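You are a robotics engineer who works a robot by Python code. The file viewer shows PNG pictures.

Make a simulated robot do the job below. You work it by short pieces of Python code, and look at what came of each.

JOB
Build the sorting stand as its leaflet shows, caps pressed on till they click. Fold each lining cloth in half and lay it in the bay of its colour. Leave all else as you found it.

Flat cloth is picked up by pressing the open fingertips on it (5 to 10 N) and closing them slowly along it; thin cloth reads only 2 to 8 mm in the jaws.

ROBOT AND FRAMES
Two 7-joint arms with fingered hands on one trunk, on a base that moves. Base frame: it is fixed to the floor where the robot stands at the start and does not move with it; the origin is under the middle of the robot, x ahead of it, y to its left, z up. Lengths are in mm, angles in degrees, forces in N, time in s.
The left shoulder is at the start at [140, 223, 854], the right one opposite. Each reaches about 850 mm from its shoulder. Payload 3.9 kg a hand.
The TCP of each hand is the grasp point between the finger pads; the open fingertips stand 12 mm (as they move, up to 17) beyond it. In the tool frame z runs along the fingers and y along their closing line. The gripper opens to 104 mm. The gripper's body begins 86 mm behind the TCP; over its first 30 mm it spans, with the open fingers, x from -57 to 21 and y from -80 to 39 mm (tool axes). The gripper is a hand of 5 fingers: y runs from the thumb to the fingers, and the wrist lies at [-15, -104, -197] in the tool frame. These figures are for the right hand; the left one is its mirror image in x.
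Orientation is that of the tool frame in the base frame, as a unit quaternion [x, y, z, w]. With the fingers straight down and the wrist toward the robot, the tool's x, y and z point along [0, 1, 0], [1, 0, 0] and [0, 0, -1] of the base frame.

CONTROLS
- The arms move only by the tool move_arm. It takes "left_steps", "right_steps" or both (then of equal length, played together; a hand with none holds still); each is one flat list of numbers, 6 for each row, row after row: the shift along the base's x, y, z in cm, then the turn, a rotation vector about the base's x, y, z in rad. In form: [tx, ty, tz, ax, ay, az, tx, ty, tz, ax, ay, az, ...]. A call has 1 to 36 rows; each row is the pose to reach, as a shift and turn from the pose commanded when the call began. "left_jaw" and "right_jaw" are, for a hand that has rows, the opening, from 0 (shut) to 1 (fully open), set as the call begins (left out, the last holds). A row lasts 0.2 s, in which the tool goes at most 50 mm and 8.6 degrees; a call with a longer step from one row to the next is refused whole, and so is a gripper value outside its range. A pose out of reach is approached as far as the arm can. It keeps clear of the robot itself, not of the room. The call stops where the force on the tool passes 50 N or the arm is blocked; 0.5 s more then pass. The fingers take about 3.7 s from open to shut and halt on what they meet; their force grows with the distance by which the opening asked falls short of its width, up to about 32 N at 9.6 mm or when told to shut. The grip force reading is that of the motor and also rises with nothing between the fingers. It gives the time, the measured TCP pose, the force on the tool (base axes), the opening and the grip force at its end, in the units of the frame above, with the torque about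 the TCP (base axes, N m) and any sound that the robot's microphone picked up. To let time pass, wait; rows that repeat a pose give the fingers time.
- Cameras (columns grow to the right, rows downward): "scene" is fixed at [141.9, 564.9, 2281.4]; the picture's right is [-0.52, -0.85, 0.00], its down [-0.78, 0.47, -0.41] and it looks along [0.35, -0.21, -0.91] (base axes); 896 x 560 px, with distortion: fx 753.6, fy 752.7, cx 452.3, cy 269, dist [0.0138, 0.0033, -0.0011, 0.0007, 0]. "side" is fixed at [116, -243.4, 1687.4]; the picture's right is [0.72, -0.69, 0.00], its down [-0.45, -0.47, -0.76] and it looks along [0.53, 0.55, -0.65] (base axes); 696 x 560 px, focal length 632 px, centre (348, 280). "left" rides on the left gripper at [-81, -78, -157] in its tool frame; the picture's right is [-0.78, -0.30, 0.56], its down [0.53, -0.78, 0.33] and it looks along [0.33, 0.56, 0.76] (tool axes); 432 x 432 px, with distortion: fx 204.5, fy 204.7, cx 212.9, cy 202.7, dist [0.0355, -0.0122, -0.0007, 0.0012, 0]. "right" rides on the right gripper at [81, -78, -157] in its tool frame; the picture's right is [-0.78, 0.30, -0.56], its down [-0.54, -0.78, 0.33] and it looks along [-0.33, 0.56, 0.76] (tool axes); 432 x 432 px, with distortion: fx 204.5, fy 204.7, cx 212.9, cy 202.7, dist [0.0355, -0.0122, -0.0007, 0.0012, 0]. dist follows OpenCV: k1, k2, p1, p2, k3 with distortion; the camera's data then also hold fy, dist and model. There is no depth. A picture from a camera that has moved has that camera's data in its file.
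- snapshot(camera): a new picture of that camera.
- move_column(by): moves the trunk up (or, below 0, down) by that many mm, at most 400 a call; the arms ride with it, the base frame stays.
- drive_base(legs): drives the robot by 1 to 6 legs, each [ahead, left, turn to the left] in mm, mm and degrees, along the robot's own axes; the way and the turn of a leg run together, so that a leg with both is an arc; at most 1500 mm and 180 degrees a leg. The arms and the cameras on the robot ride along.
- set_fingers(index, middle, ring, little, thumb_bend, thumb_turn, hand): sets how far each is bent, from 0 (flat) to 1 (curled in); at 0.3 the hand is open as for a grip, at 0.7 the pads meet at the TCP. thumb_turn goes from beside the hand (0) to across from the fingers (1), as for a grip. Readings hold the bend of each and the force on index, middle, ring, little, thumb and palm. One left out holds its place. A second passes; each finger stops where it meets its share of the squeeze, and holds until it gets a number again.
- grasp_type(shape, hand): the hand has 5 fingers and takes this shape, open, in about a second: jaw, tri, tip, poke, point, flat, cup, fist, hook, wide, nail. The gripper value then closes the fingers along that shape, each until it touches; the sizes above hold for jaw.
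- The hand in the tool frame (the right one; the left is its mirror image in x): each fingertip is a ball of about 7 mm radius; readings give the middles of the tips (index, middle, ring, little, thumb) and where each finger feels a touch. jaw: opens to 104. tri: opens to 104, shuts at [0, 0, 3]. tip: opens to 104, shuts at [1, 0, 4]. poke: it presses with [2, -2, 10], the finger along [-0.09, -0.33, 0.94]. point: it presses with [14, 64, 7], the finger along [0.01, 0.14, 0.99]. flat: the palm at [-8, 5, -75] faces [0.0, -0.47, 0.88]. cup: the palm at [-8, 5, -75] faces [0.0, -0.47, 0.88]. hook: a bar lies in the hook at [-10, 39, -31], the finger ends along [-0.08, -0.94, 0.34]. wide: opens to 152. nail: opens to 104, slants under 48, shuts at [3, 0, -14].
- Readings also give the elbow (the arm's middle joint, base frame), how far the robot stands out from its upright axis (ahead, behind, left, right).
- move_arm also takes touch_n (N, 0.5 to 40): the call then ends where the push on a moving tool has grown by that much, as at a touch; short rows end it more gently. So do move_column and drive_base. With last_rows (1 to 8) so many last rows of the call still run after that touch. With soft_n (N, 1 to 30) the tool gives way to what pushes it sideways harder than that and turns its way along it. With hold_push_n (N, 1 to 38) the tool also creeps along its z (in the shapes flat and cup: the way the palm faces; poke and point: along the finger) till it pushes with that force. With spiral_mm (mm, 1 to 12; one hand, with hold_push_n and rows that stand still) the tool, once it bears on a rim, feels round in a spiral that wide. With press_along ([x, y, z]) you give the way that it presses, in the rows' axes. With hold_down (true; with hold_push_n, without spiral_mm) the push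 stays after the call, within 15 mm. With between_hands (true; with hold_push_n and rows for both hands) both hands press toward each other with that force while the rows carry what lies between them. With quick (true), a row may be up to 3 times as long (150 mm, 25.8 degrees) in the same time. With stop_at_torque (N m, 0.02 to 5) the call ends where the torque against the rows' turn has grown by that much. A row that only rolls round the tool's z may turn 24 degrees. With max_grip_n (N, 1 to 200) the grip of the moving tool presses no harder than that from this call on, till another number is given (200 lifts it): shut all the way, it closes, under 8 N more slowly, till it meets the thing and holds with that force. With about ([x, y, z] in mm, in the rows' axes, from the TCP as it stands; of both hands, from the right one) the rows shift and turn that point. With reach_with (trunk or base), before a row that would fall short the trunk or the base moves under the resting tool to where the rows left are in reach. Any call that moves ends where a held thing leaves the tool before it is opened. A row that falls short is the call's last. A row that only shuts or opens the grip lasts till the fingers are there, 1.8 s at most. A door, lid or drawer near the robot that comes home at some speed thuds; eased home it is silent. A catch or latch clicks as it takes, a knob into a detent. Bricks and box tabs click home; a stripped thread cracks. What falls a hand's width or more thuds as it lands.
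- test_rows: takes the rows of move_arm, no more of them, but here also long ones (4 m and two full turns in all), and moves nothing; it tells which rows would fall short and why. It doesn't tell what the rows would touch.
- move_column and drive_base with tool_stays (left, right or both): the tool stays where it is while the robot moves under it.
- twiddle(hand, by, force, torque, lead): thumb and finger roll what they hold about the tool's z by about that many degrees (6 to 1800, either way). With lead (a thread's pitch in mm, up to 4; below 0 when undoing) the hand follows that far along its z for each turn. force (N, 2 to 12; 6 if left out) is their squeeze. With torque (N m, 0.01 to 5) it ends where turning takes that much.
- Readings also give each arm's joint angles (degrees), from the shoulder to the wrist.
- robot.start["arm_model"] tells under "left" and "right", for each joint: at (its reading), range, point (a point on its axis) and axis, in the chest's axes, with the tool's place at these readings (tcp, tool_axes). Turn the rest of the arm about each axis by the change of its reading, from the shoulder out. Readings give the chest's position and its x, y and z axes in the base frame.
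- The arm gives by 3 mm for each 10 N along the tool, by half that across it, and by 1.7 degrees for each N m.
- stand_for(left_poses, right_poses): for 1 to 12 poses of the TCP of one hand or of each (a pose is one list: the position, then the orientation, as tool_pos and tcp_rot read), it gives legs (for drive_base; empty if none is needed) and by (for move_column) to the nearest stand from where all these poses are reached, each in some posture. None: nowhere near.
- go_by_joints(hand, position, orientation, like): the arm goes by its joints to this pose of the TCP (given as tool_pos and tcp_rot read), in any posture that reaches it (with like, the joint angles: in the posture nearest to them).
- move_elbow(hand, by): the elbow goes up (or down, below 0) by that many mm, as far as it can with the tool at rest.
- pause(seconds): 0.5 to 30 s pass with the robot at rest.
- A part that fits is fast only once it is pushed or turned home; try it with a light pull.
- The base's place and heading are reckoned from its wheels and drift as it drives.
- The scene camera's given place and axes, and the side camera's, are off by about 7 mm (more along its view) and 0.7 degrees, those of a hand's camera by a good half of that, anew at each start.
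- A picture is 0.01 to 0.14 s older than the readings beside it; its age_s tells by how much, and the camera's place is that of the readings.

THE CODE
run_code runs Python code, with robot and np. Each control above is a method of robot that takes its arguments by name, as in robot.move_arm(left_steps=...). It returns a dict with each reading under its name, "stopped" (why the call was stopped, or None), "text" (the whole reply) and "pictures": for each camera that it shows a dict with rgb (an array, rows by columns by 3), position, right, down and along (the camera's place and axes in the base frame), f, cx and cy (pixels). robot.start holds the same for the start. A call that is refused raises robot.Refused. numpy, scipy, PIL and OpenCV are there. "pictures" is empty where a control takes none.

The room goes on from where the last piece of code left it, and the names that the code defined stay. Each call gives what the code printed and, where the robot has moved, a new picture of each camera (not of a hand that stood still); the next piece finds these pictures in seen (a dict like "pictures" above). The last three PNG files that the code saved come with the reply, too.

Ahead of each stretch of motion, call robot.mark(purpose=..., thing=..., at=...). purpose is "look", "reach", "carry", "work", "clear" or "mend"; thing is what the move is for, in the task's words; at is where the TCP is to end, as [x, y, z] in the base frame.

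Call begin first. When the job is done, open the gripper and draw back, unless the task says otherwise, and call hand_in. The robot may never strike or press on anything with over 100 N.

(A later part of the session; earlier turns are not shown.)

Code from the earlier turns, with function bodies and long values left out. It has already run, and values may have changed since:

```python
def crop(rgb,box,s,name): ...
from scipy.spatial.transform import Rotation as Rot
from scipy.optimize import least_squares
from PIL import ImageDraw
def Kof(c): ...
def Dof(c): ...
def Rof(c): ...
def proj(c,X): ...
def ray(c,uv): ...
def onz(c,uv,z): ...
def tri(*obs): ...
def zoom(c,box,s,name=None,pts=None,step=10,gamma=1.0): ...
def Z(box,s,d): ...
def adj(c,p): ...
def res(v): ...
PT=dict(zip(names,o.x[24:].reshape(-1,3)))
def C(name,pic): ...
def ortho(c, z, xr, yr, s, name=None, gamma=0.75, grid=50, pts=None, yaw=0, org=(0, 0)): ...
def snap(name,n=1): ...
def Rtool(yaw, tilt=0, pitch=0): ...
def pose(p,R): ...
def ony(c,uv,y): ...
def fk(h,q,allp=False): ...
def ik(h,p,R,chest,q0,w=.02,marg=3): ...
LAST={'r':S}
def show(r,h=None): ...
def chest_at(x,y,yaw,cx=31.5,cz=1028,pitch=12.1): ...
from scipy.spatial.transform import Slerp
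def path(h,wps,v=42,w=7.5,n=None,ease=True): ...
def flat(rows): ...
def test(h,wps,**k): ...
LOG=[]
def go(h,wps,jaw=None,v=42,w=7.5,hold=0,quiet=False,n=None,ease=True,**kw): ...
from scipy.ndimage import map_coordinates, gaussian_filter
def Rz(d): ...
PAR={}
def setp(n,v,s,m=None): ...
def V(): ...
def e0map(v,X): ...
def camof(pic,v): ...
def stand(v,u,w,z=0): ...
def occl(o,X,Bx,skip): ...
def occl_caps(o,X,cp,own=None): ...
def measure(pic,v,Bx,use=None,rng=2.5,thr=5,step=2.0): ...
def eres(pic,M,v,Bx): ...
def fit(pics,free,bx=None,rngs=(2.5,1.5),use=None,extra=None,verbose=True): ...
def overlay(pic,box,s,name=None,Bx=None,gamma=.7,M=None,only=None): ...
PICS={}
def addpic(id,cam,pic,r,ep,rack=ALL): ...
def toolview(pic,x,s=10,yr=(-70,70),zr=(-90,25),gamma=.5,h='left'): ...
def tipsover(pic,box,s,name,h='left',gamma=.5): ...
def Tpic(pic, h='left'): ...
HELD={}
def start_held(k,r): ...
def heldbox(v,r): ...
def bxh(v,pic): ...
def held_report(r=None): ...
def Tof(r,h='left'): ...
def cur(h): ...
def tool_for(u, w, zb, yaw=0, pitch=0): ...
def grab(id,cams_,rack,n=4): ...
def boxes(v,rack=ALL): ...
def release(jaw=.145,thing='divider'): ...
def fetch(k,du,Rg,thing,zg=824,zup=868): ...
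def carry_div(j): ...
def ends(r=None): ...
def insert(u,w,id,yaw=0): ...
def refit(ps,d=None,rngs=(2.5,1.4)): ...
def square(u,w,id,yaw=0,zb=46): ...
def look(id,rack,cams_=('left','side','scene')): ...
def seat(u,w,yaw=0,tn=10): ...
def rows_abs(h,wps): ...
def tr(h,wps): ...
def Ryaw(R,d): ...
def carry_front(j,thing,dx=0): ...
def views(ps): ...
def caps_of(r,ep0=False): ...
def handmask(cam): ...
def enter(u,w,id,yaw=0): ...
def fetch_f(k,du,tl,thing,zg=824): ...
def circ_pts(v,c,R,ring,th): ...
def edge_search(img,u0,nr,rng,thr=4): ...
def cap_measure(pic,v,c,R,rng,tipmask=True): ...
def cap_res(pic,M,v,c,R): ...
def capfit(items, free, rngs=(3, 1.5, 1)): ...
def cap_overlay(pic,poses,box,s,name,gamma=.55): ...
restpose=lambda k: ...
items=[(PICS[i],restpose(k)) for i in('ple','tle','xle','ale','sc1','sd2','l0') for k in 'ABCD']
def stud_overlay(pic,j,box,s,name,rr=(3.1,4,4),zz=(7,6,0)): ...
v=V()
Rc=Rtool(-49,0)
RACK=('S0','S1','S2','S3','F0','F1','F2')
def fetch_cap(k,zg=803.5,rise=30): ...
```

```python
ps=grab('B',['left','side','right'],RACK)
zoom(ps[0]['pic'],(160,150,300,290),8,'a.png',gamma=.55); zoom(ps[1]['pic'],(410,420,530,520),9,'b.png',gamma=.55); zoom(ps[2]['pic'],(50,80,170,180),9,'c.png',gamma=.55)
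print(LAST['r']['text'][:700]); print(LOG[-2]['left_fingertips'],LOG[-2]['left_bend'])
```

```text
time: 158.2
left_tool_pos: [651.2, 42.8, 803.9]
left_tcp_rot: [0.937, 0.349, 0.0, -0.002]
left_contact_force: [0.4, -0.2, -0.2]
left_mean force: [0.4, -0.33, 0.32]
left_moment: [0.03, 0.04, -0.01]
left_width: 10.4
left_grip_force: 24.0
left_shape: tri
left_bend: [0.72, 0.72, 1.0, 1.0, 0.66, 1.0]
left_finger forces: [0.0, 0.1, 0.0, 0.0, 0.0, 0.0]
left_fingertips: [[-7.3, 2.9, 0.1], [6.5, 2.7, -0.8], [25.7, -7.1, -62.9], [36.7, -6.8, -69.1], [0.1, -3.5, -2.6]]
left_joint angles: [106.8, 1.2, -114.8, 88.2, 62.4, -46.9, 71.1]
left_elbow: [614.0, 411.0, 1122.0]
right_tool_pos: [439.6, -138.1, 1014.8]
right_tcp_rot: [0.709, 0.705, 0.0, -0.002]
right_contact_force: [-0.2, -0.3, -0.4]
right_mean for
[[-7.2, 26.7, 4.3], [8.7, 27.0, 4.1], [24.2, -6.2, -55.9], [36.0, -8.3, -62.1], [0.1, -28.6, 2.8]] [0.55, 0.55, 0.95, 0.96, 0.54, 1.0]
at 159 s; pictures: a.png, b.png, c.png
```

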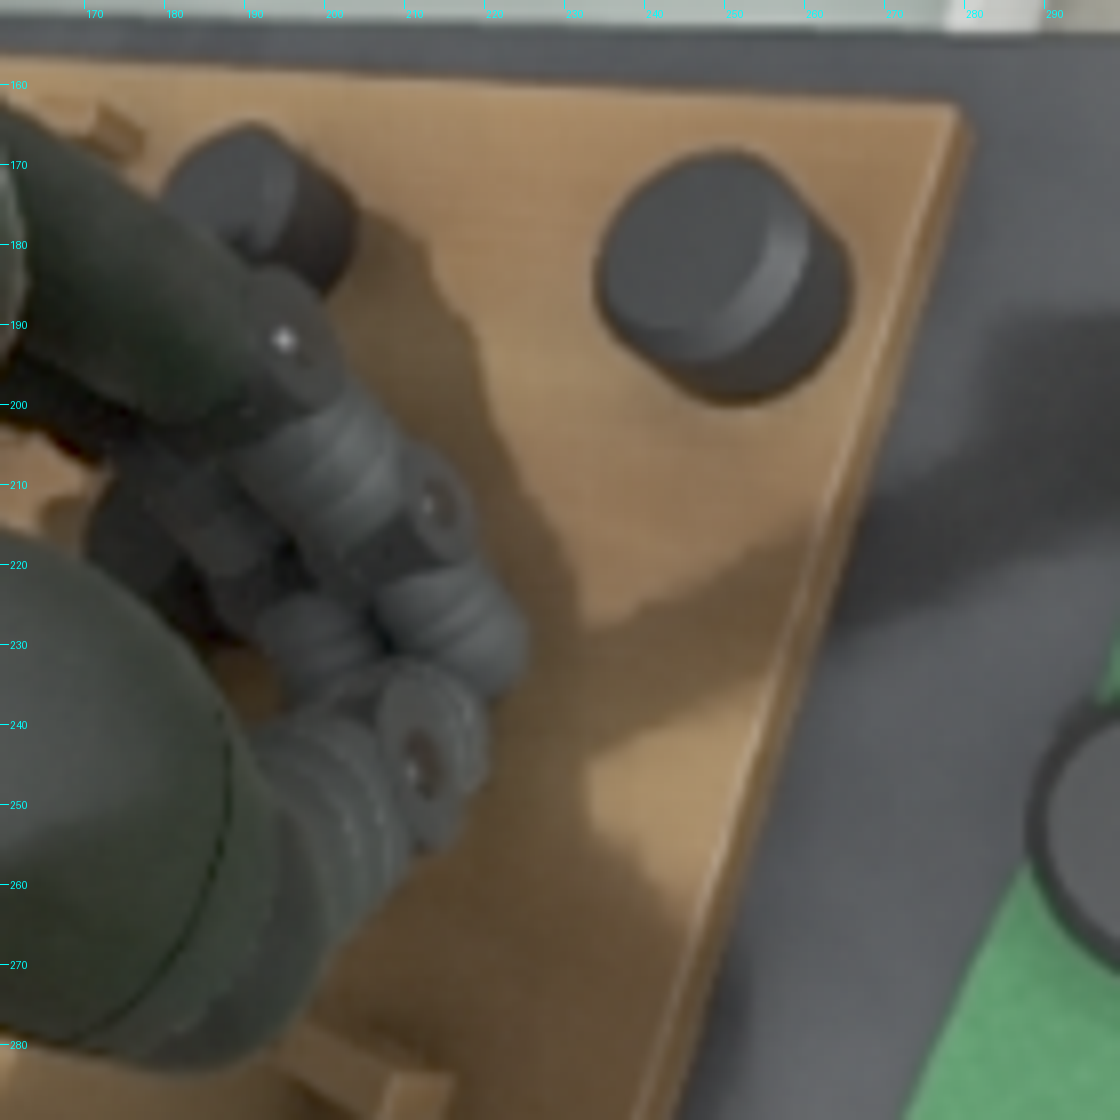

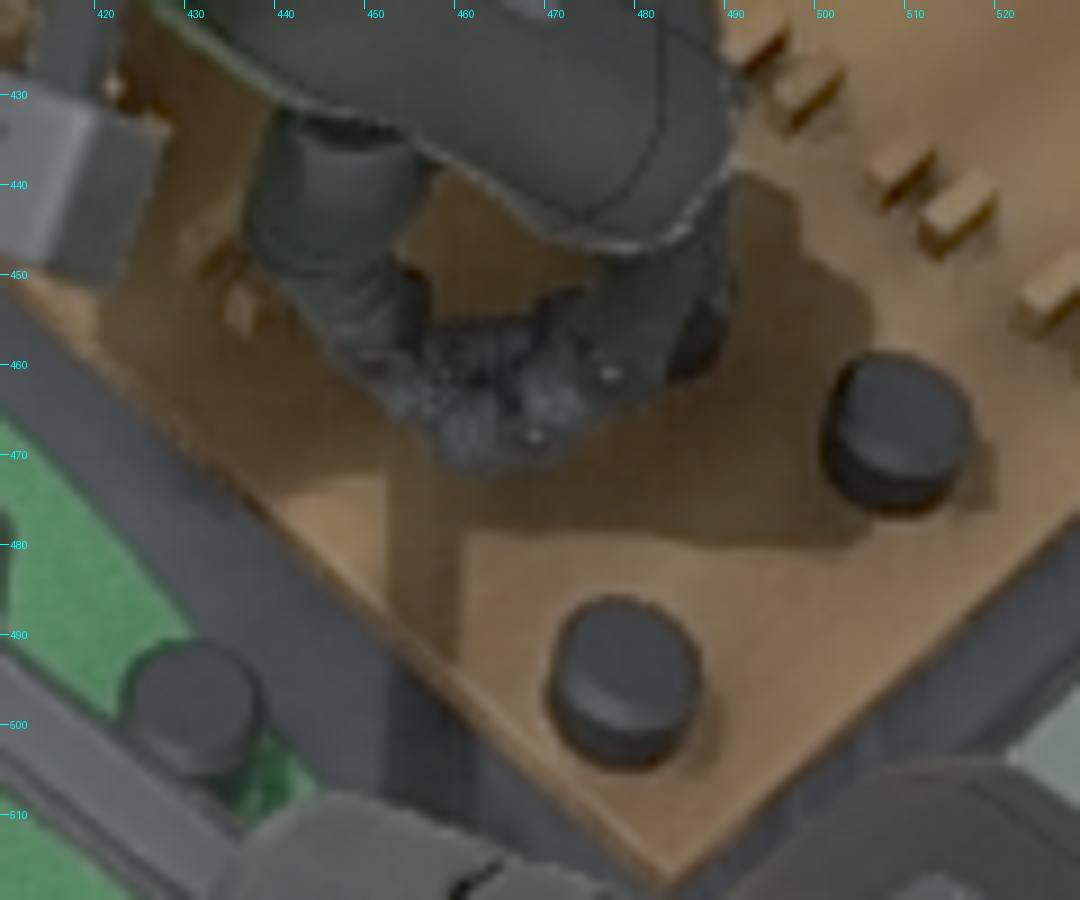

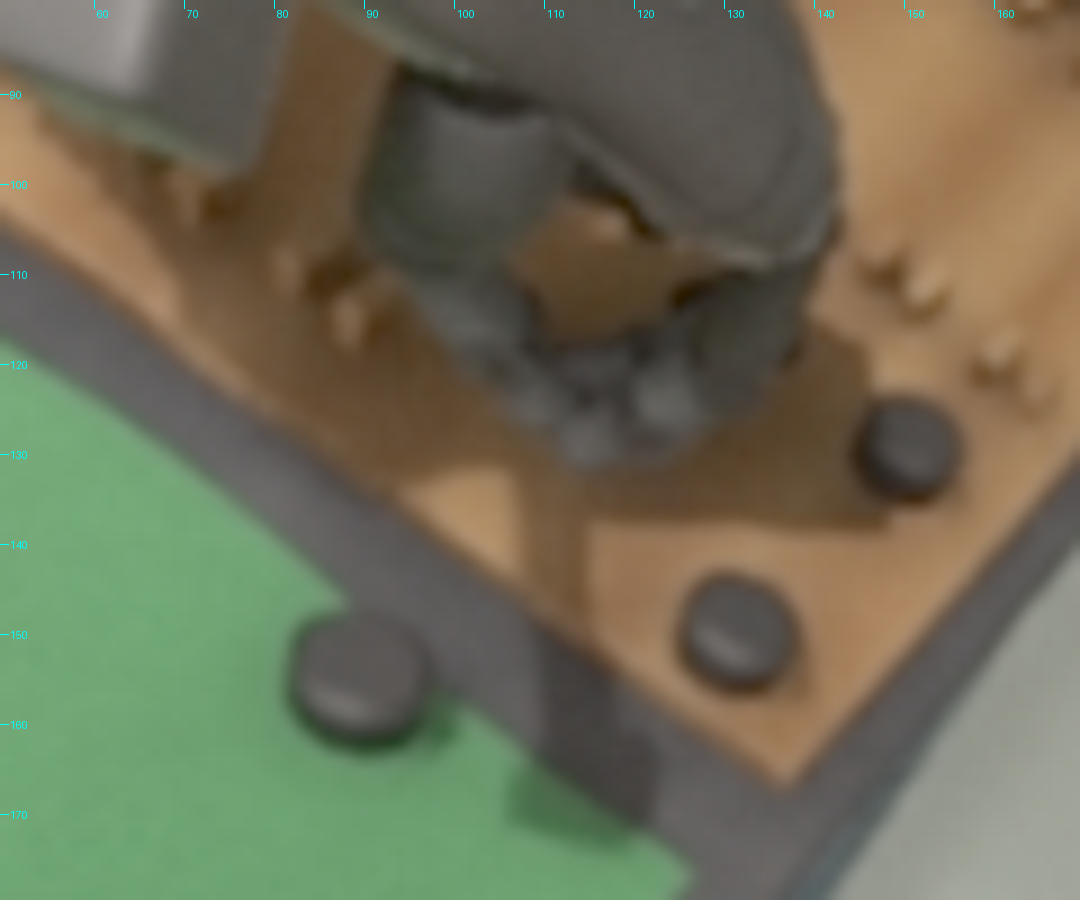

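```python
ps=grab('C',['left','side','right','scene'],RACK)
fit([ps[0]],['n_Cle'],rngs=(2,1.3))
v=V()
X,e=tri((camof(ps[1],v),(430.7,497.5)),(camof(ps[2],v),(89.5,153.5))); print(X,e)
setp('cB',X[:2],4); setp('zB',[X[2]-17.8],3); setp('tB',[0,0],.06)
poseB=lambda v:(np.r_[v['cB'],v['zB']],Rot.from_rotvec(np.r_[v['tB'],0]).as_matrix())
PAR['cap'][1]=PAR['cap'][0].copy()
capfit([(p_,poseB) for p_ in ps[:3]],['cB','zB','tB'],rngs=(5,3,1.5,1))
cap_overlay(ps[0],[poseB(V())]+[restpose(k)(V()) for k in 'ACD'],(160,150,360,300),6,'a.png')
cap_overlay(ps[1],[poseB(V())]+[restpose(k)(V()) for k in 'ACD'],(410,440,530,520),9,'b.png')
```

```text
n_Cle [0. 0. 0. 0. 0. 0.] +- [0.4  0.4  0.4  0.07 0.07 0.07]
[577.18  39.15 793.18] [array([-0.1,  0.4]), array([ 0. , -0.3])]
cB [574.88  37.02] +- [0.12 0.14]
zB [783.78] +- [0.31]
tB [-0.   -0.01] +- [0.01 0.01]
at 159 s; pictures: a.png, b.png
```

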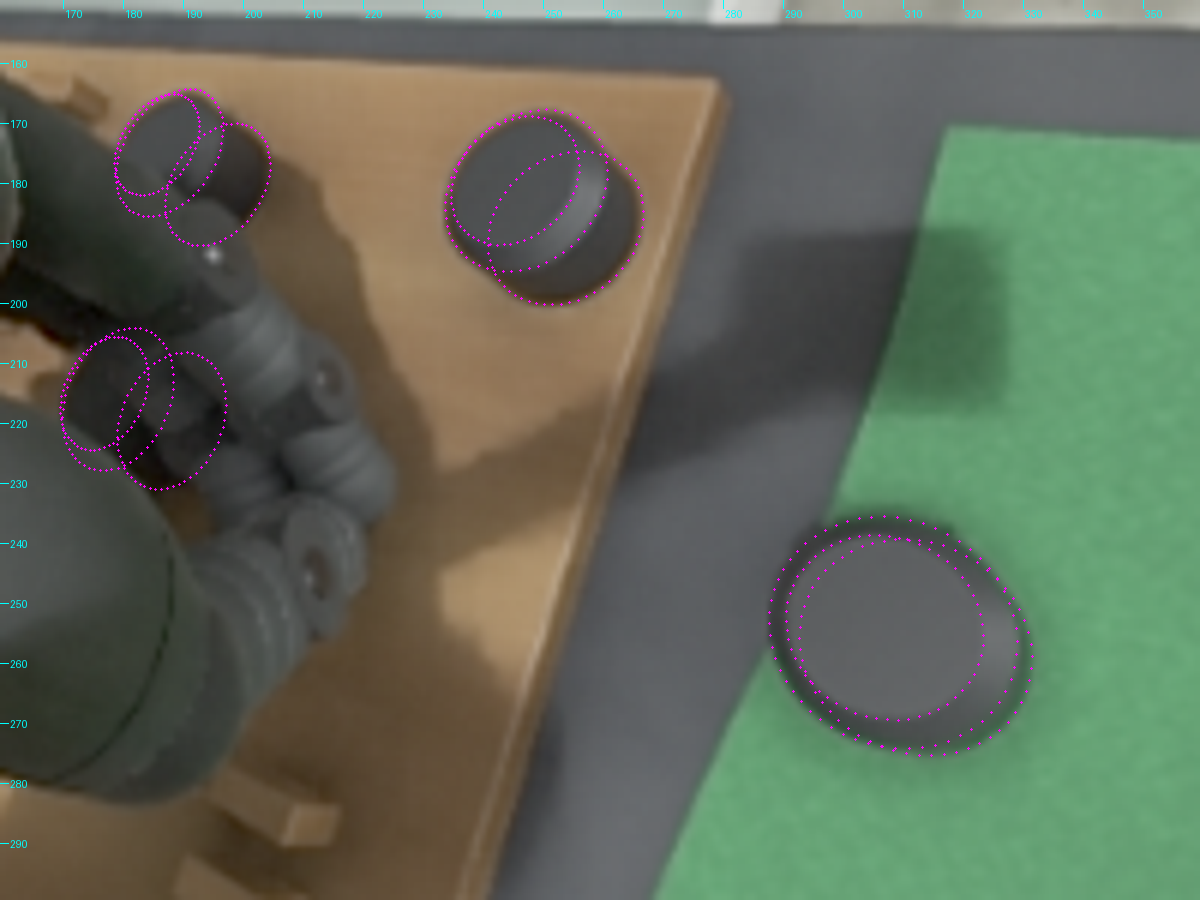

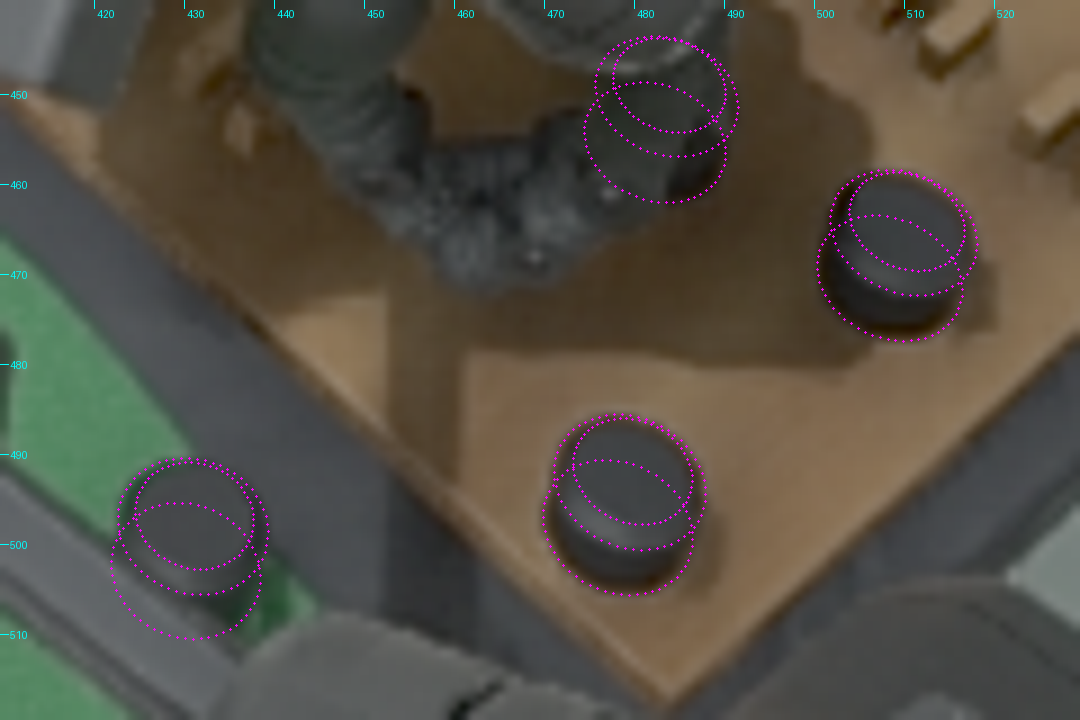

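```python
v=V(); g=np.r_[v['cB'],0]-Rc.apply([0,.7,0]); zg=797.3; p,R=cur('left')
robot.mark(purpose='mend',thing='cap',at=[float(g[0]),float(g[1]),zg])
wp=[(p+[0,0,20],Rc),((p[0]-40,g[1],830),Rc),((g[0],g[1],823),Rc)]
t=test('left',wp+[((g[0],g[1],zg),Rc)]); assert t['text'].startswith('every')
r=go('left',wp,jaw=.385,v=18,hold=1,quiet=True); print(r['left_width'],r['left_tool_pos'],g); assert r['left_width']>36
r=go('left',[((g[0],g[1],zg),Rc)],v=8,touch_n=3,quiet=True); print(r['stopped'],r['left_tool_pos'],r['left_contact_force'])
ps=grab('D',['left'],RACK); cap_overlay(ps[0],[poseB(V())],(170,190,260,290),9,'a.png')
```

```text
4 rows: every row is in reach
left fingertips at the last pose, as now bent (base frame): [[573.0, 28.0, 794.0], [585.0, 39.0, 795.0], [590.0, 59.0, 861.0], [598.0, 68.0, 866.0], [571.0, 42.0, 796.0]]
37.6 [574.7, 37.6, 822.8] [574.42  37.55   0.  ]
None [574.2, 37.9, 797.5] [0.1, -0.1, 0.0]
at 162 s; pictures: scene, left, side, a.png
```

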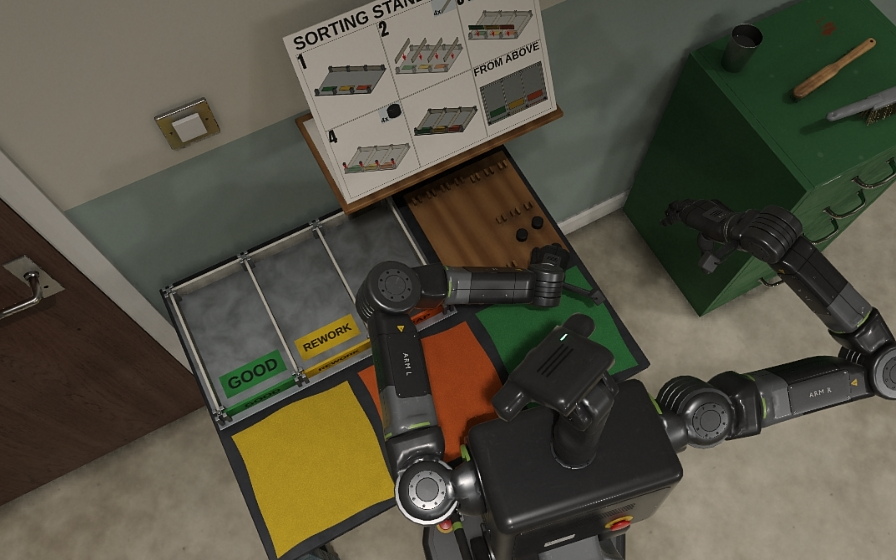

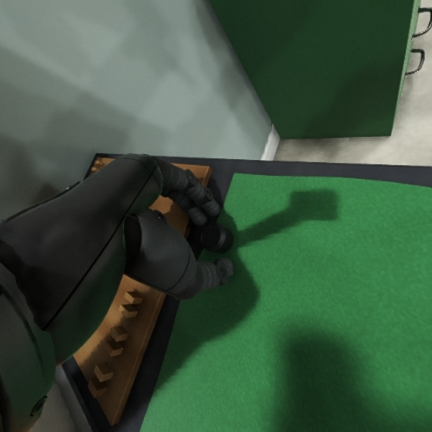

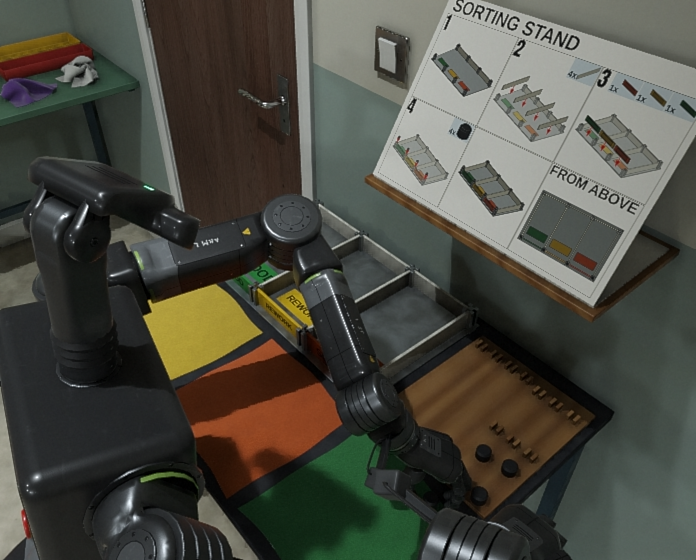

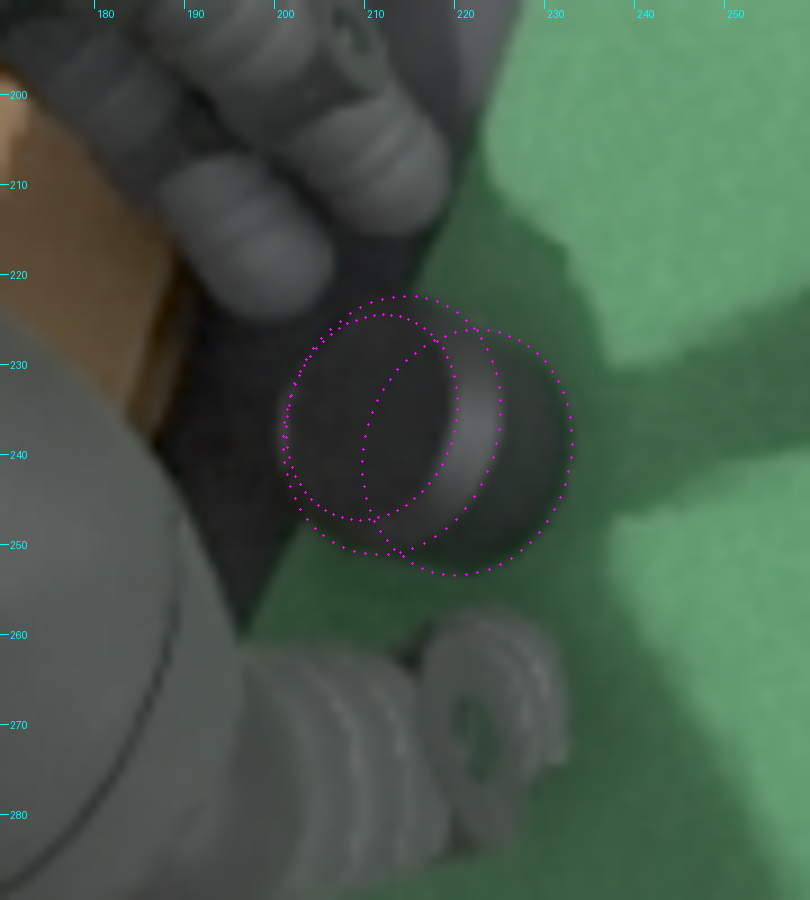

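```python
r=go('left',[(cur('left')[0],None)],jaw=.15,hold=2,max_grip_n=7); print(r['left_fingertips'],r['left_bend'])
ps=grab('E',['left'],RACK); cap_overlay(ps[0],[poseB(V())],(170,190,260,290),9,'a.png')
```

```text
t 163.9 stopped None base [199.4, 306.5, -15.6] chest [206.4, 302.2, 1082.6]
left p [574.0, 37.8, 797.6] F [0.2, -0.2, 0.0] M [0.0, 0.02, -0.01] w 18.7 g 6.8 ff [3.4, 2.9, 0.0, 0.1, 6.3, 0.0]
    q [102.0, -0.8, -109.1, 98.3, 52.3, -59.0, 81.9] el [613.0, 399.0, 1096.0]
    left_mean force : [0.22, -0.11, 0.11]
    left_touch : [[-5.7, 11.8, 3.9], [5.6, 12.0, 3.8], None, None, [0.6, -11.9, 3.7]]
    right_mean force : [-0.07, -0.33, -0.11]
    left joints allow a turn about the tool's z of : [40.0, -80.0]
[[-8.1, 17.1, 3.8], [8.5, 17.5, 3.7], [24.8, -7.5, -62.7], [35.5, -7.6, -68.3], [0.1, -16.9, 2.9]] [0.62, 0.63, 1.0, 1.0, 0.63, 1.0]
at 164 s; pictures: scene, left, side, a.png
```

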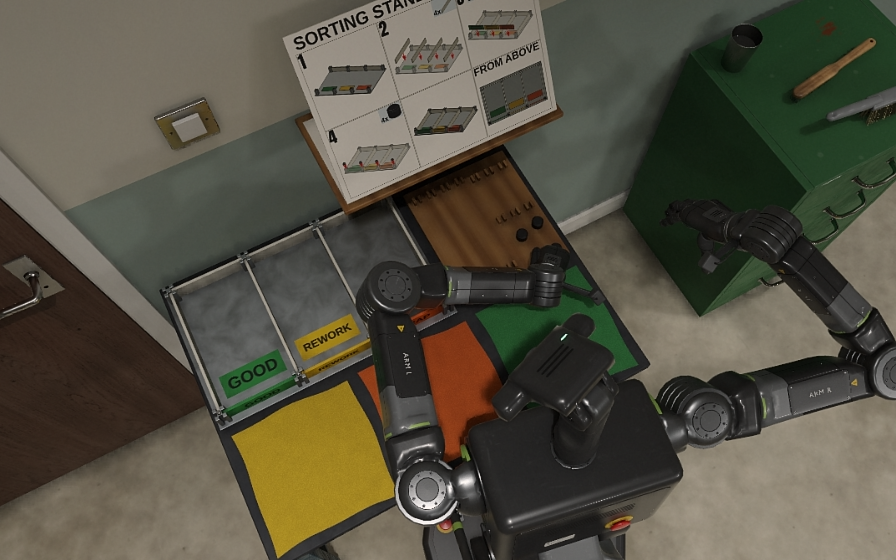

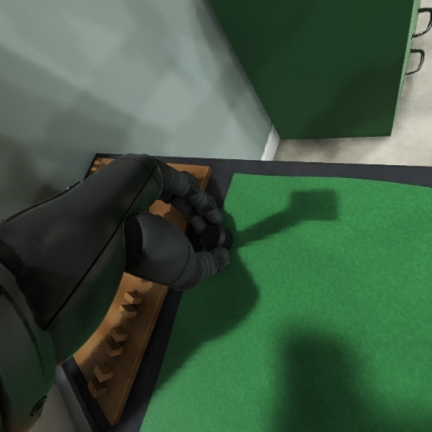

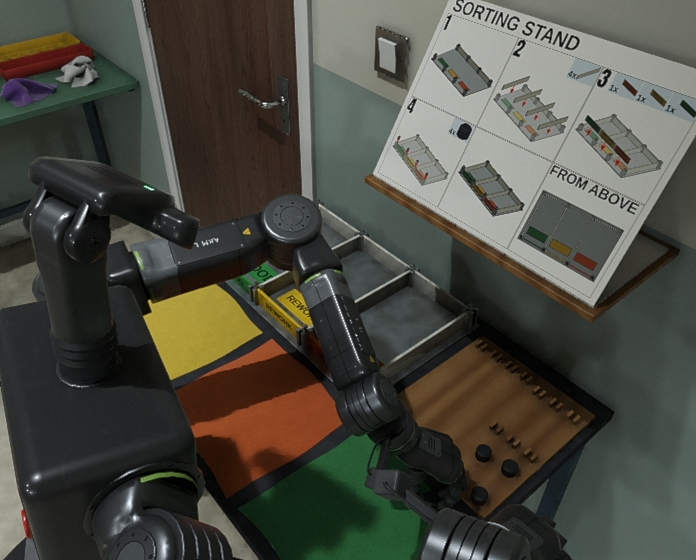

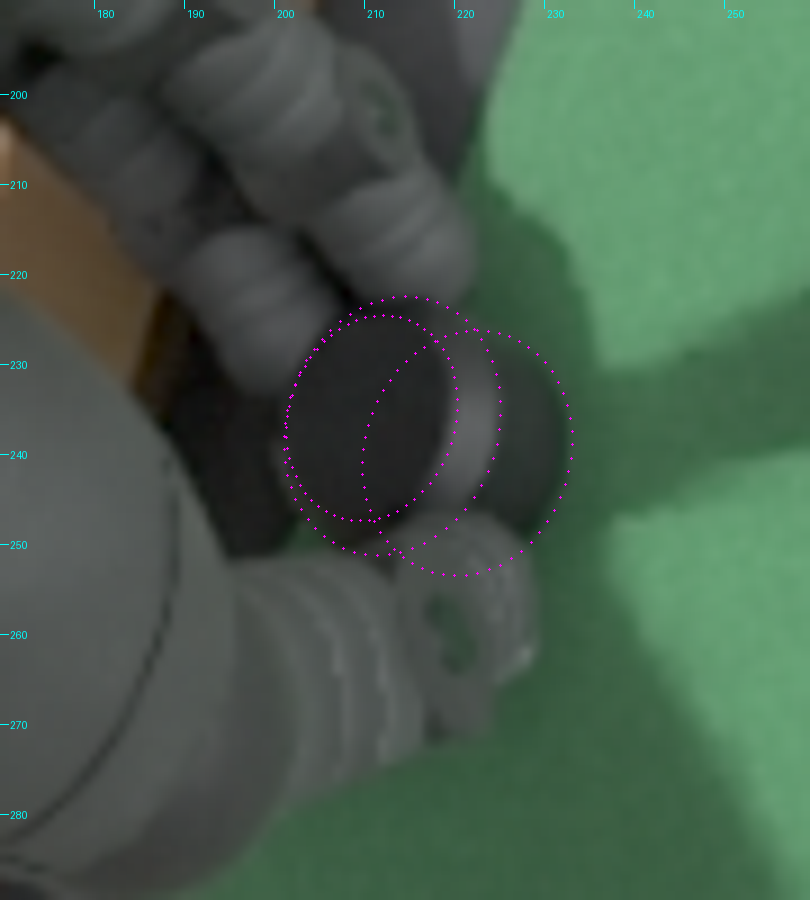

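```python
def start_cap(c,r):
    p,Rt=Tof(r); HELD.clear(); HELD.update(c=Rt.T@(c-p),R=Rt.T.copy()); setp('held',np.zeros(5),[1.,1.,.7,.03,.03])
def heldcap(v,r):
    p,Rt=Tof(r); d=v['held']; Rl=HELD['R']@Rot.from_rotvec(np.r_[d[3:],0]).as_matrix()
    cm=HELD['c']+HELD['R']@(d[:3]+[0,0,9]); return p+Rt@(cm-Rl@[0,0,9]),Rt@Rl
def cap_report(j):
    v=V(); c,R=heldcap(v,LAST['r']); Rs=Rz(v['st'][2])
    e=Rs.T@(c-stand(v,0,j*v['pitch'][1],v['post'][2])); print('cap bottom from post top',e,'axis',np.degrees(Rs.T@R[:,2])[:2]); return e
def tool_cap(j,zb,Rg=None):
    v=V(); d=v['held']; Rl=HELD['R']@Rot.from_rotvec(np.r_[d[3:],0]).as_matrix(); cl=HELD['c']+HELD['R']@(d[:3]+[0,0,9])-Rl@[0,0,9]
    Rg=Rg or Rc; ax=Rg.apply(Rl[:,2]); Rg=Rot.from_rotvec(np.cross(ax,[0,0,1]))*Rg
    return stand(v,0,j*v['pitch'][1],v['post'][2]+zb)-Rg.apply(cl),Rg
def carry_cap(j):
    p,R=cur('left'); pT,RT=tool_cap(j,12); robot.mark(purpose='carry',thing='cap',at=[float(x) for x in pT-[0,0,12]])
    zt=pT[2]+(10 if j==0 else 22)
    wp=[(p+[0,0,18],R),((p[0]+(pT[0]-p[0])*.12,p[1]+40,max(p[2]+48,850)),R),((p[0]+(pT[0]-p[0])*.6,190,zt),RT),((pT[0]-1,pT[1]-20,zt-2),RT),(pT,RT)]
    return go('left',wp,v=36)
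def look_cap(id,j):
    ps=grab(id,['left','side','scene'],RACK)
    fit([ps[0]],['n_'+id+'le'],rngs=(2,1.3),verbose=False)
    rr=LAST['r']; PAR['held'][1]=PAR['held'][0].copy()
    capfit([(p_,lambda v:heldcap(v,rr)) for p_ in ps],['held'],rngs=(2,1.3,1)); print('n',PAR['n_'+id+'le'][0][:3]); e=cap_report(j)
    v=V(); hc=heldcap(v,rr)
    im=cap_overlay(ps[0],[hc],(175,195,275,285),9,None); d=ImageDraw.Draw(im); th=np.linspace(0,2*np.pi,30)
    for z_ in(0,8):
        for q in (proj(camof(ps[0],v),stand(v,0,j*v['pitch'][1],v['post'][2]+z_)+np.c_[4*np.cos(th),4*np.sin(th),0*th])-[175,195]+.5)*9: d.ellipse([q[0]-1,q[1]-1,q[0]+1,q[1]+1],fill=(0,255,255))
    im.save('a.png')
    u=proj(camof(ps[1],v),hc[0]).astype(int); cap_overlay(ps[1],[hc],(u[0]-30,u[1]-30,u[0]+30,u[1]+25),14,'b.png')
    return ps
start_cap(poseB(V())[0],LAST['r'])
r=carry_cap(0); ps=look_cap('F',0)
```

```text
t 166.2 stopped None base [199.4, 306.5, -15.6] chest [206.8, 303.8, 1081.8]
left p [642.8, 262.6, 857.4] F [0.1, -0.5, -0.1] M [0.08, 0.01, 0.02] w 19.7 g 7.4 ff [3.4, 3.3, 0.0, 0.1, 6.4, 0.0]
    q [112.7, 43.0, -111.8, 126.0, 58.5, -52.2, 62.9] el [597.0, 645.0, 1135.0]
    left_touch : [[-6.1, 12.1, 3.5], [6.5, 13.6, 3.7], None, None, [0.0, -12.0, 3.1]]
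    left joints allow a turn about the tool's z of : [210.0, -120.0]
held [ 0.45 -0.07  0.12 -0.   -0.  ] +- [0.33 0.32 0.47 0.03 0.02]
n [ 0.37  0.11 -0.1 ]
cap bottom from post top [ 0.1   0.34 12.11] axis [-0.22  0.25]
at 166 s; pictures: scene, left, side, a.png, b.png
```

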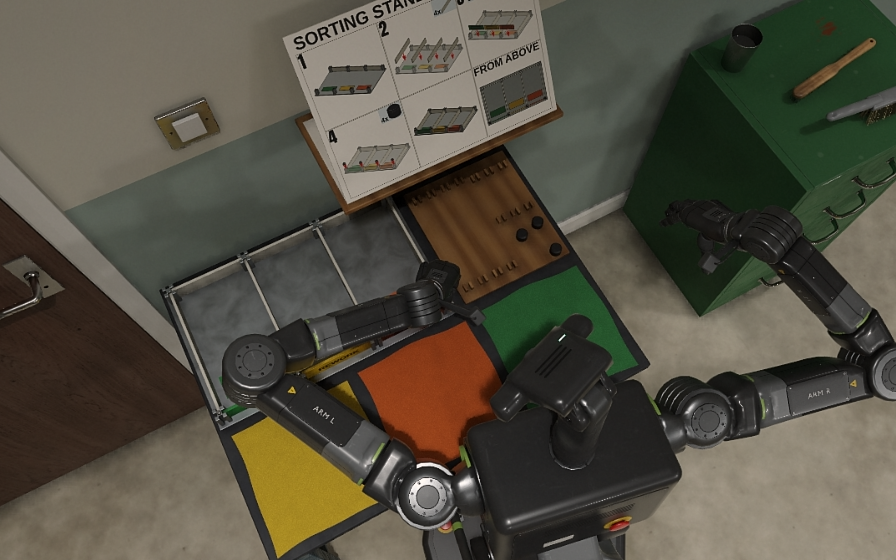

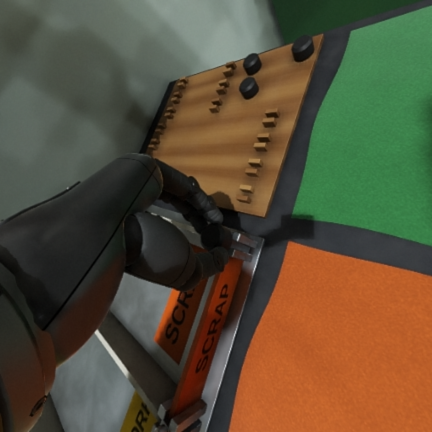

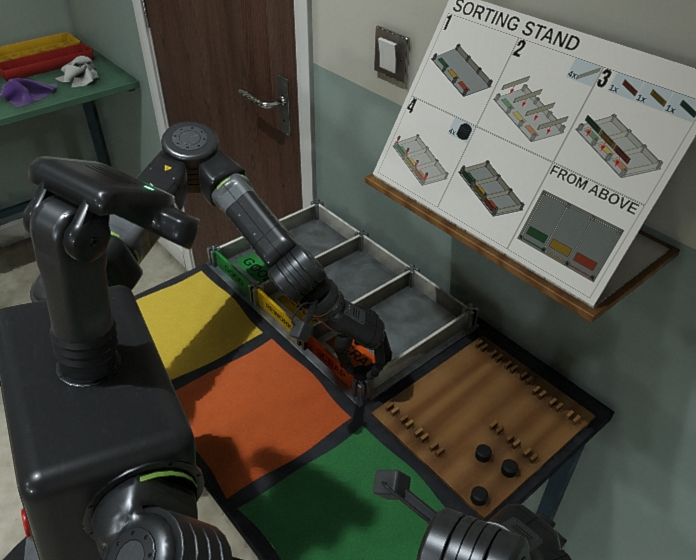

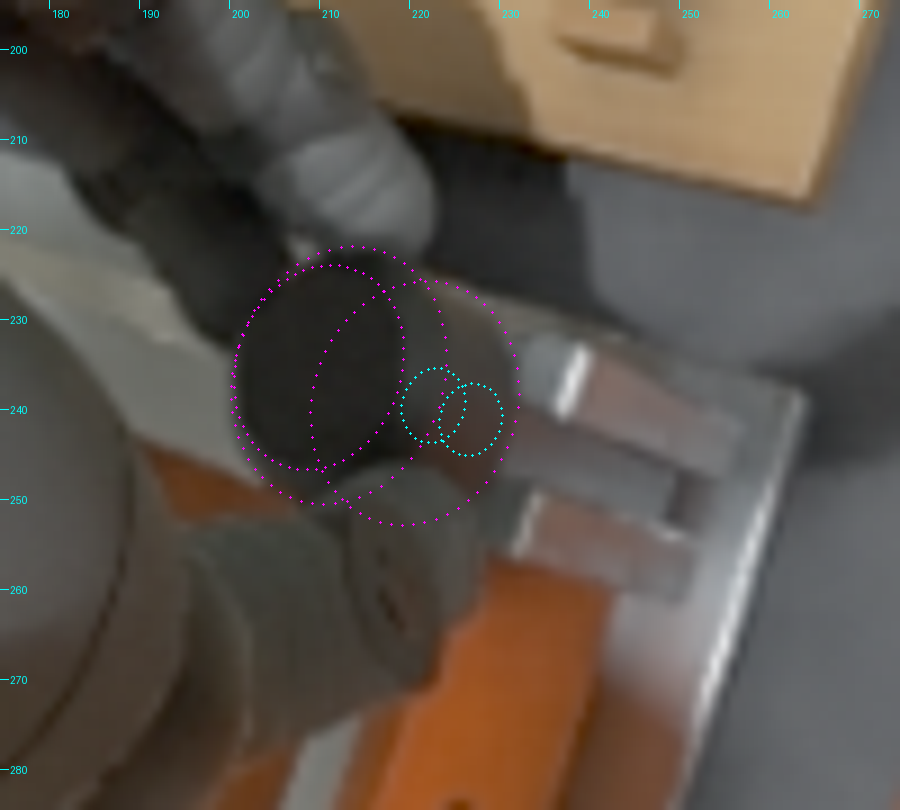

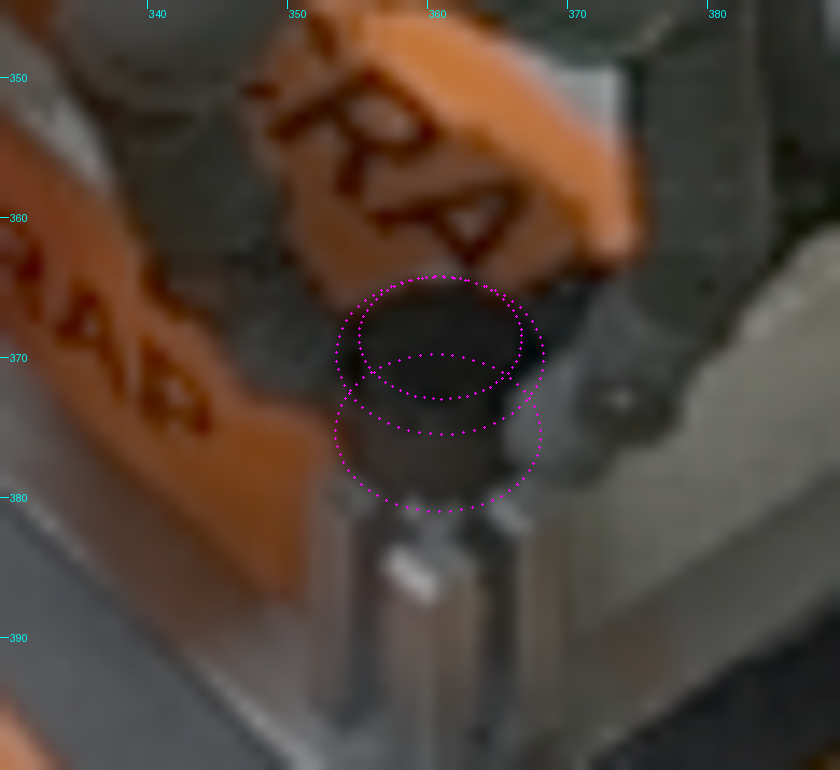

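```python
pT,RT=tool_cap(0,-1)
r=go('left',[(pT,RT)],v=2,ease=False,touch_n=4); cap_report(0); print(r['left_fingertips'])
ps=look_cap('G',0)
```

```text
t 168.5 stopped stopped in row 7 (left hand): the force on the tool changed by as much as was asked; the commanded pose now lies on the row's line, as far along as the tool got base [199.4, 306.5, -15.6] chest [206.9, 303.7, 1081.8]
left p [643.2, 262.0, 846.8] F [0.8, -0.3, 0.9] M [0.07, 0.02, 0.01] w 20.6 g 6.6 ff [3.9, 2.8, 0.1, 0.0, 6.8, 0.0]
    q [111.1, 42.4, -112.0, 125.4, 57.1, -52.4, 63.8] el [600.0, 642.0, 1129.0]
    left_touch : [[-6.9, 11.3, 4.0], [5.2, 11.6, 3.7], None, None, [0.3, -11.9, 1.7]]
    left joints allow a turn about the tool's z of : [210.0, -120.0]
    stopped in row 7 (left hand) : the force on the tool changed by as much as was asked; the commanded pose now lies on the row's line, as far along as the tool got
cap bottom from post top [ 0.44 -0.13  1.5 ] axis [ 0.21 -0.12]
[[-8.5, 16.5, 4.0], [8.5, 17.5, 3.7], [25.0, -4.2, -66.5], [36.8, -6.0, -69.8], [0.6, -18.1, 1.7]]
held [ 0.73  0.28  0.03 -0.    0.  ] +- [0.31 0.25 0.44 0.02 0.02]
n [ 0.37  0.13 -0.25]
cap bottom from post top [0.63 0.23 1.4 ] axis [ 0.67 -0.11]
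at 168 s; pictures: scene, left, side, a.png, b.png
```

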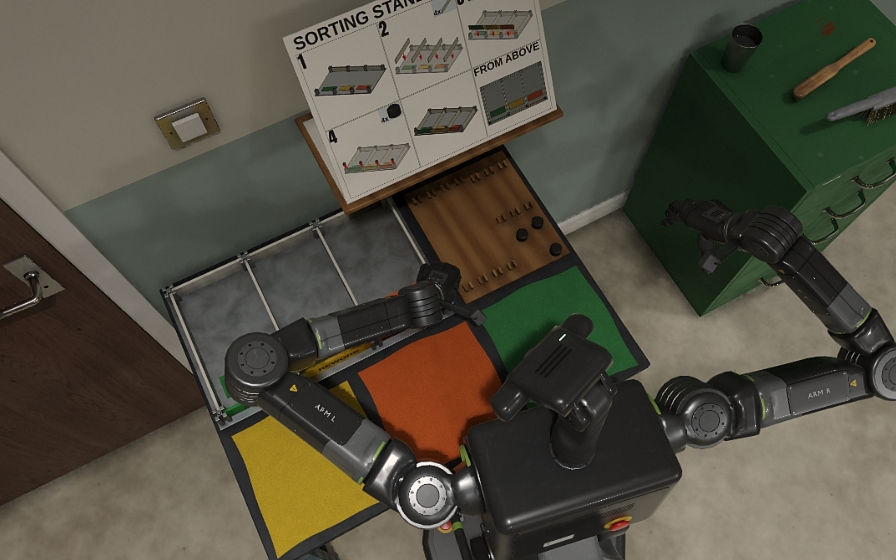

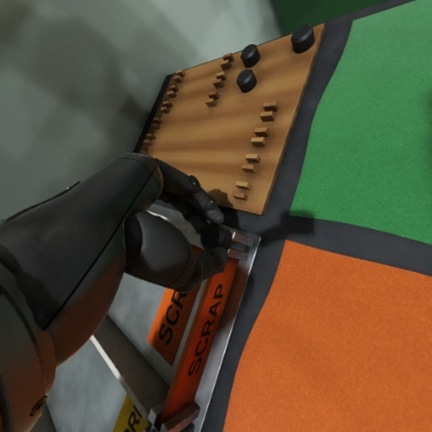

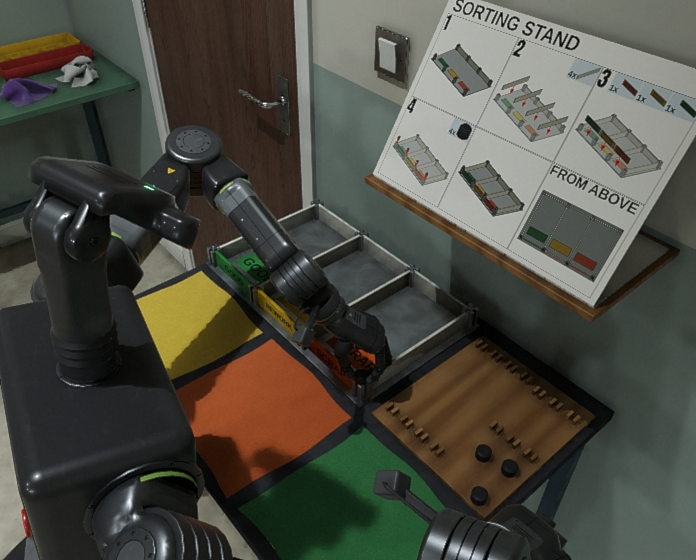

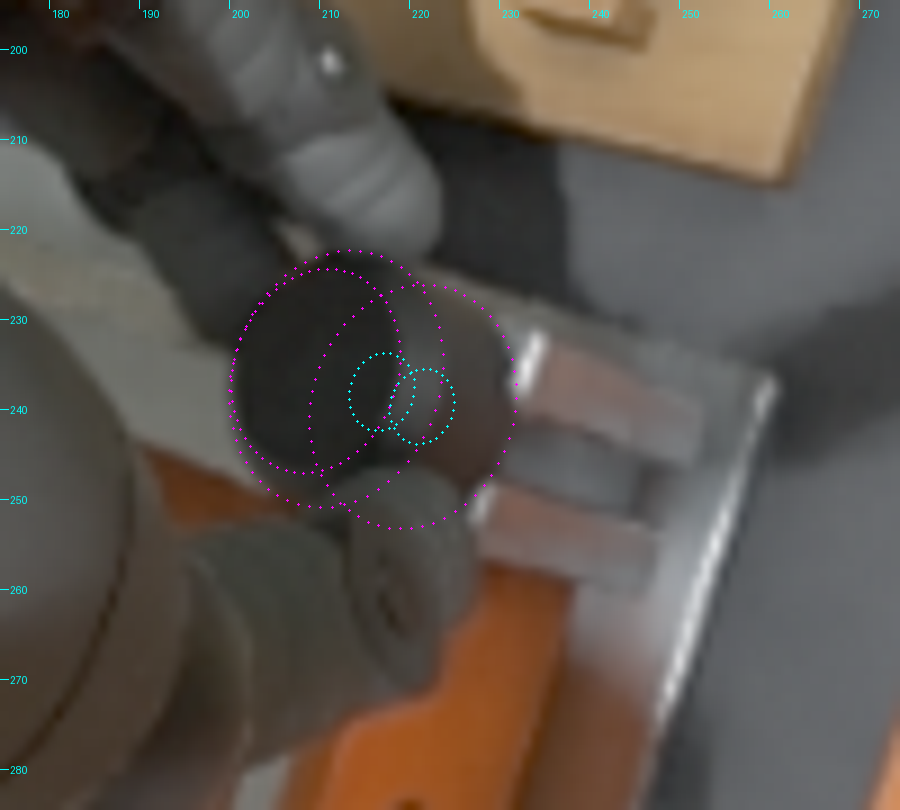

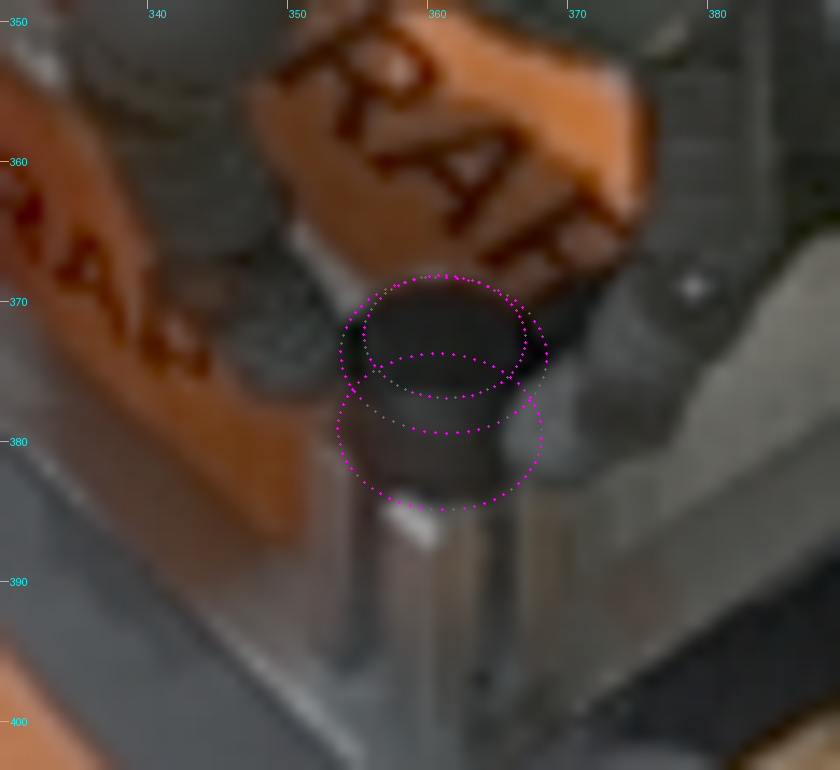

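```python
p,R=cur('left'); robot.mark(purpose='work',thing='cap',at=[float(x) for x in p-[0,0,1.5]])
rows=[[0,0,0,0,0,0]]*3+[[0,0,-.15*i,0,0,0] for i in range(1,8)]
r=robot.move_arm(left_steps=flat(rows),left_jaw=0,max_grip_n=20,touch_n=26); show(r,'left'); LOG.append(r); cap_report(0); print(r['left_fingertips'])
```

```text
t 170.8 stopped None base [199.4, 306.5, -15.5] chest [205.2, 304.3, 1082.0]
left p [643.4, 261.7, 845.0] F [-0.2, 2.8, 16.5] M [0.03, 0.03, 0.0] w 18.4 g 19.9 ff [9.8, 8.6, 0.0, 0.0, 21.5, 0.1]
    q [110.4, 42.5, -111.9, 125.4, 55.7, -52.2, 64.2] el [600.0, 642.0, 1126.0]
    left_touch : [[-6.5, 11.8, 4.1], [7.4, 11.6, 2.3], None, None, [0.4, -12.0, 3.4]]
    left joints allow a turn about the tool's z of : [210.0, -120.0]
cap bottom from post top [ 0.98 -0.14 -0.38] axis [0.12 0.25]
[[-8.8, 14.8, 3.0], [9.8, 15.1, 3.1], [25.1, -5.2, -64.8], [36.8, -6.0, -69.8], [-0.4, -17.0, 2.9]]
at 171 s; pictures: scene, side
```

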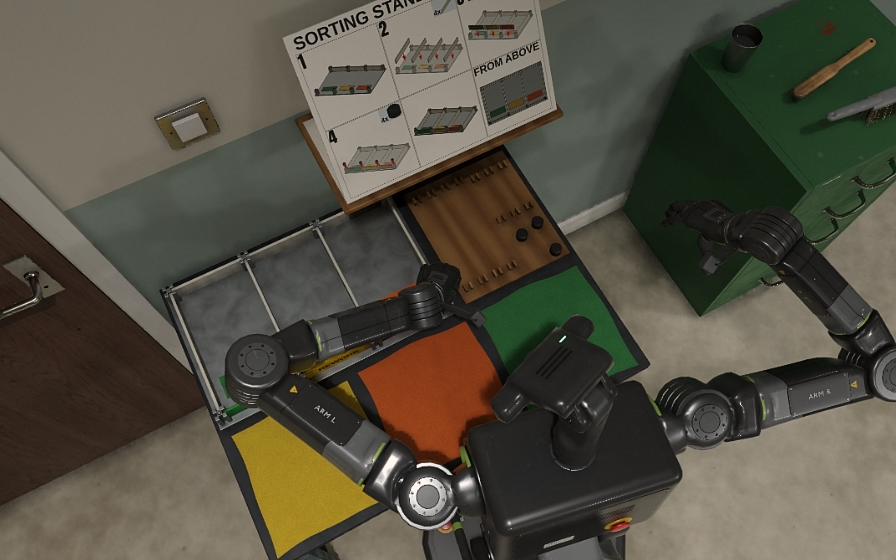

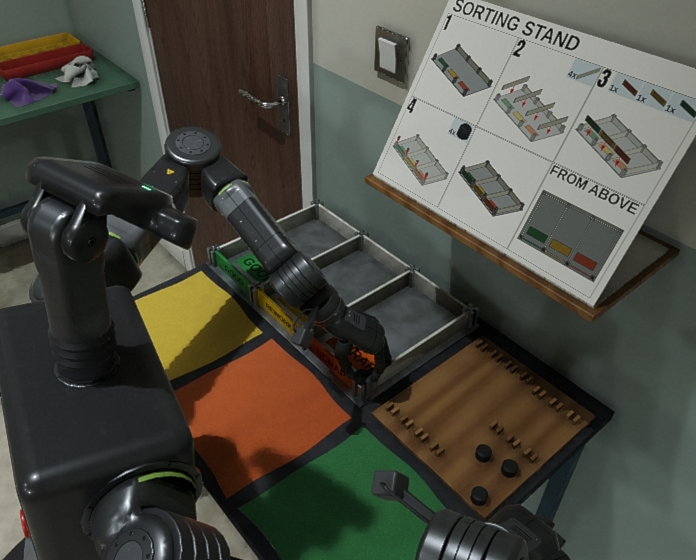

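```python
def push(dz,n,tn=None,**kw):
    rows=[[0,0,-dz/10*i/n,0,0,0] for i in range(1,n+1)]
    if tn: kw['touch_n']=tn
    r=robot.move_arm(left_steps=flat(rows),**kw); show(r,'left'); LOG.append(r); print(r['left_fingertips'])
    print([l for l in r['text'].split('\n') if any(s in l.lower() for s in('sound','click','heard','micro'))]); return r
r=push(8,5,13,max_grip_n=24); cap_report(0)
```

```text
t 172.2 stopped None base [199.4, 306.5, -15.6] chest [204.2, 304.8, 1082.0]
left p [644.0, 261.2, 841.6] F [-0.2, 4.9, 26.3] M [0.05, 0.03, 0.03] w 19.4 g 24.2 ff [11.7, 13.4, 0.0, 0.0, 28.1, 0.0]
    q [109.6, 42.4, -111.8, 125.1, 54.6, -52.1, 64.5] el [601.0, 642.0, 1122.0]
    left_touch : [[-7.9, 9.3, 3.2], [6.8, 10.7, 2.1], None, None, [0.1, -13.0, 2.2]]
    left joints allow a turn about the tool's z of : [30.0, -120.0]
    heard : snap
[[-8.5, 14.2, 3.7], [10.1, 13.6, 2.0], [25.1, -5.2, -64.8], [36.8, -6.0, -69.8], [1.5, -18.2, 1.8]]
['heard: snap']
cap bottom from post top [ 1.68 -0.62 -3.77] axis [-0.18  0.36]
at 172 s; pictures: scene, left, side
```

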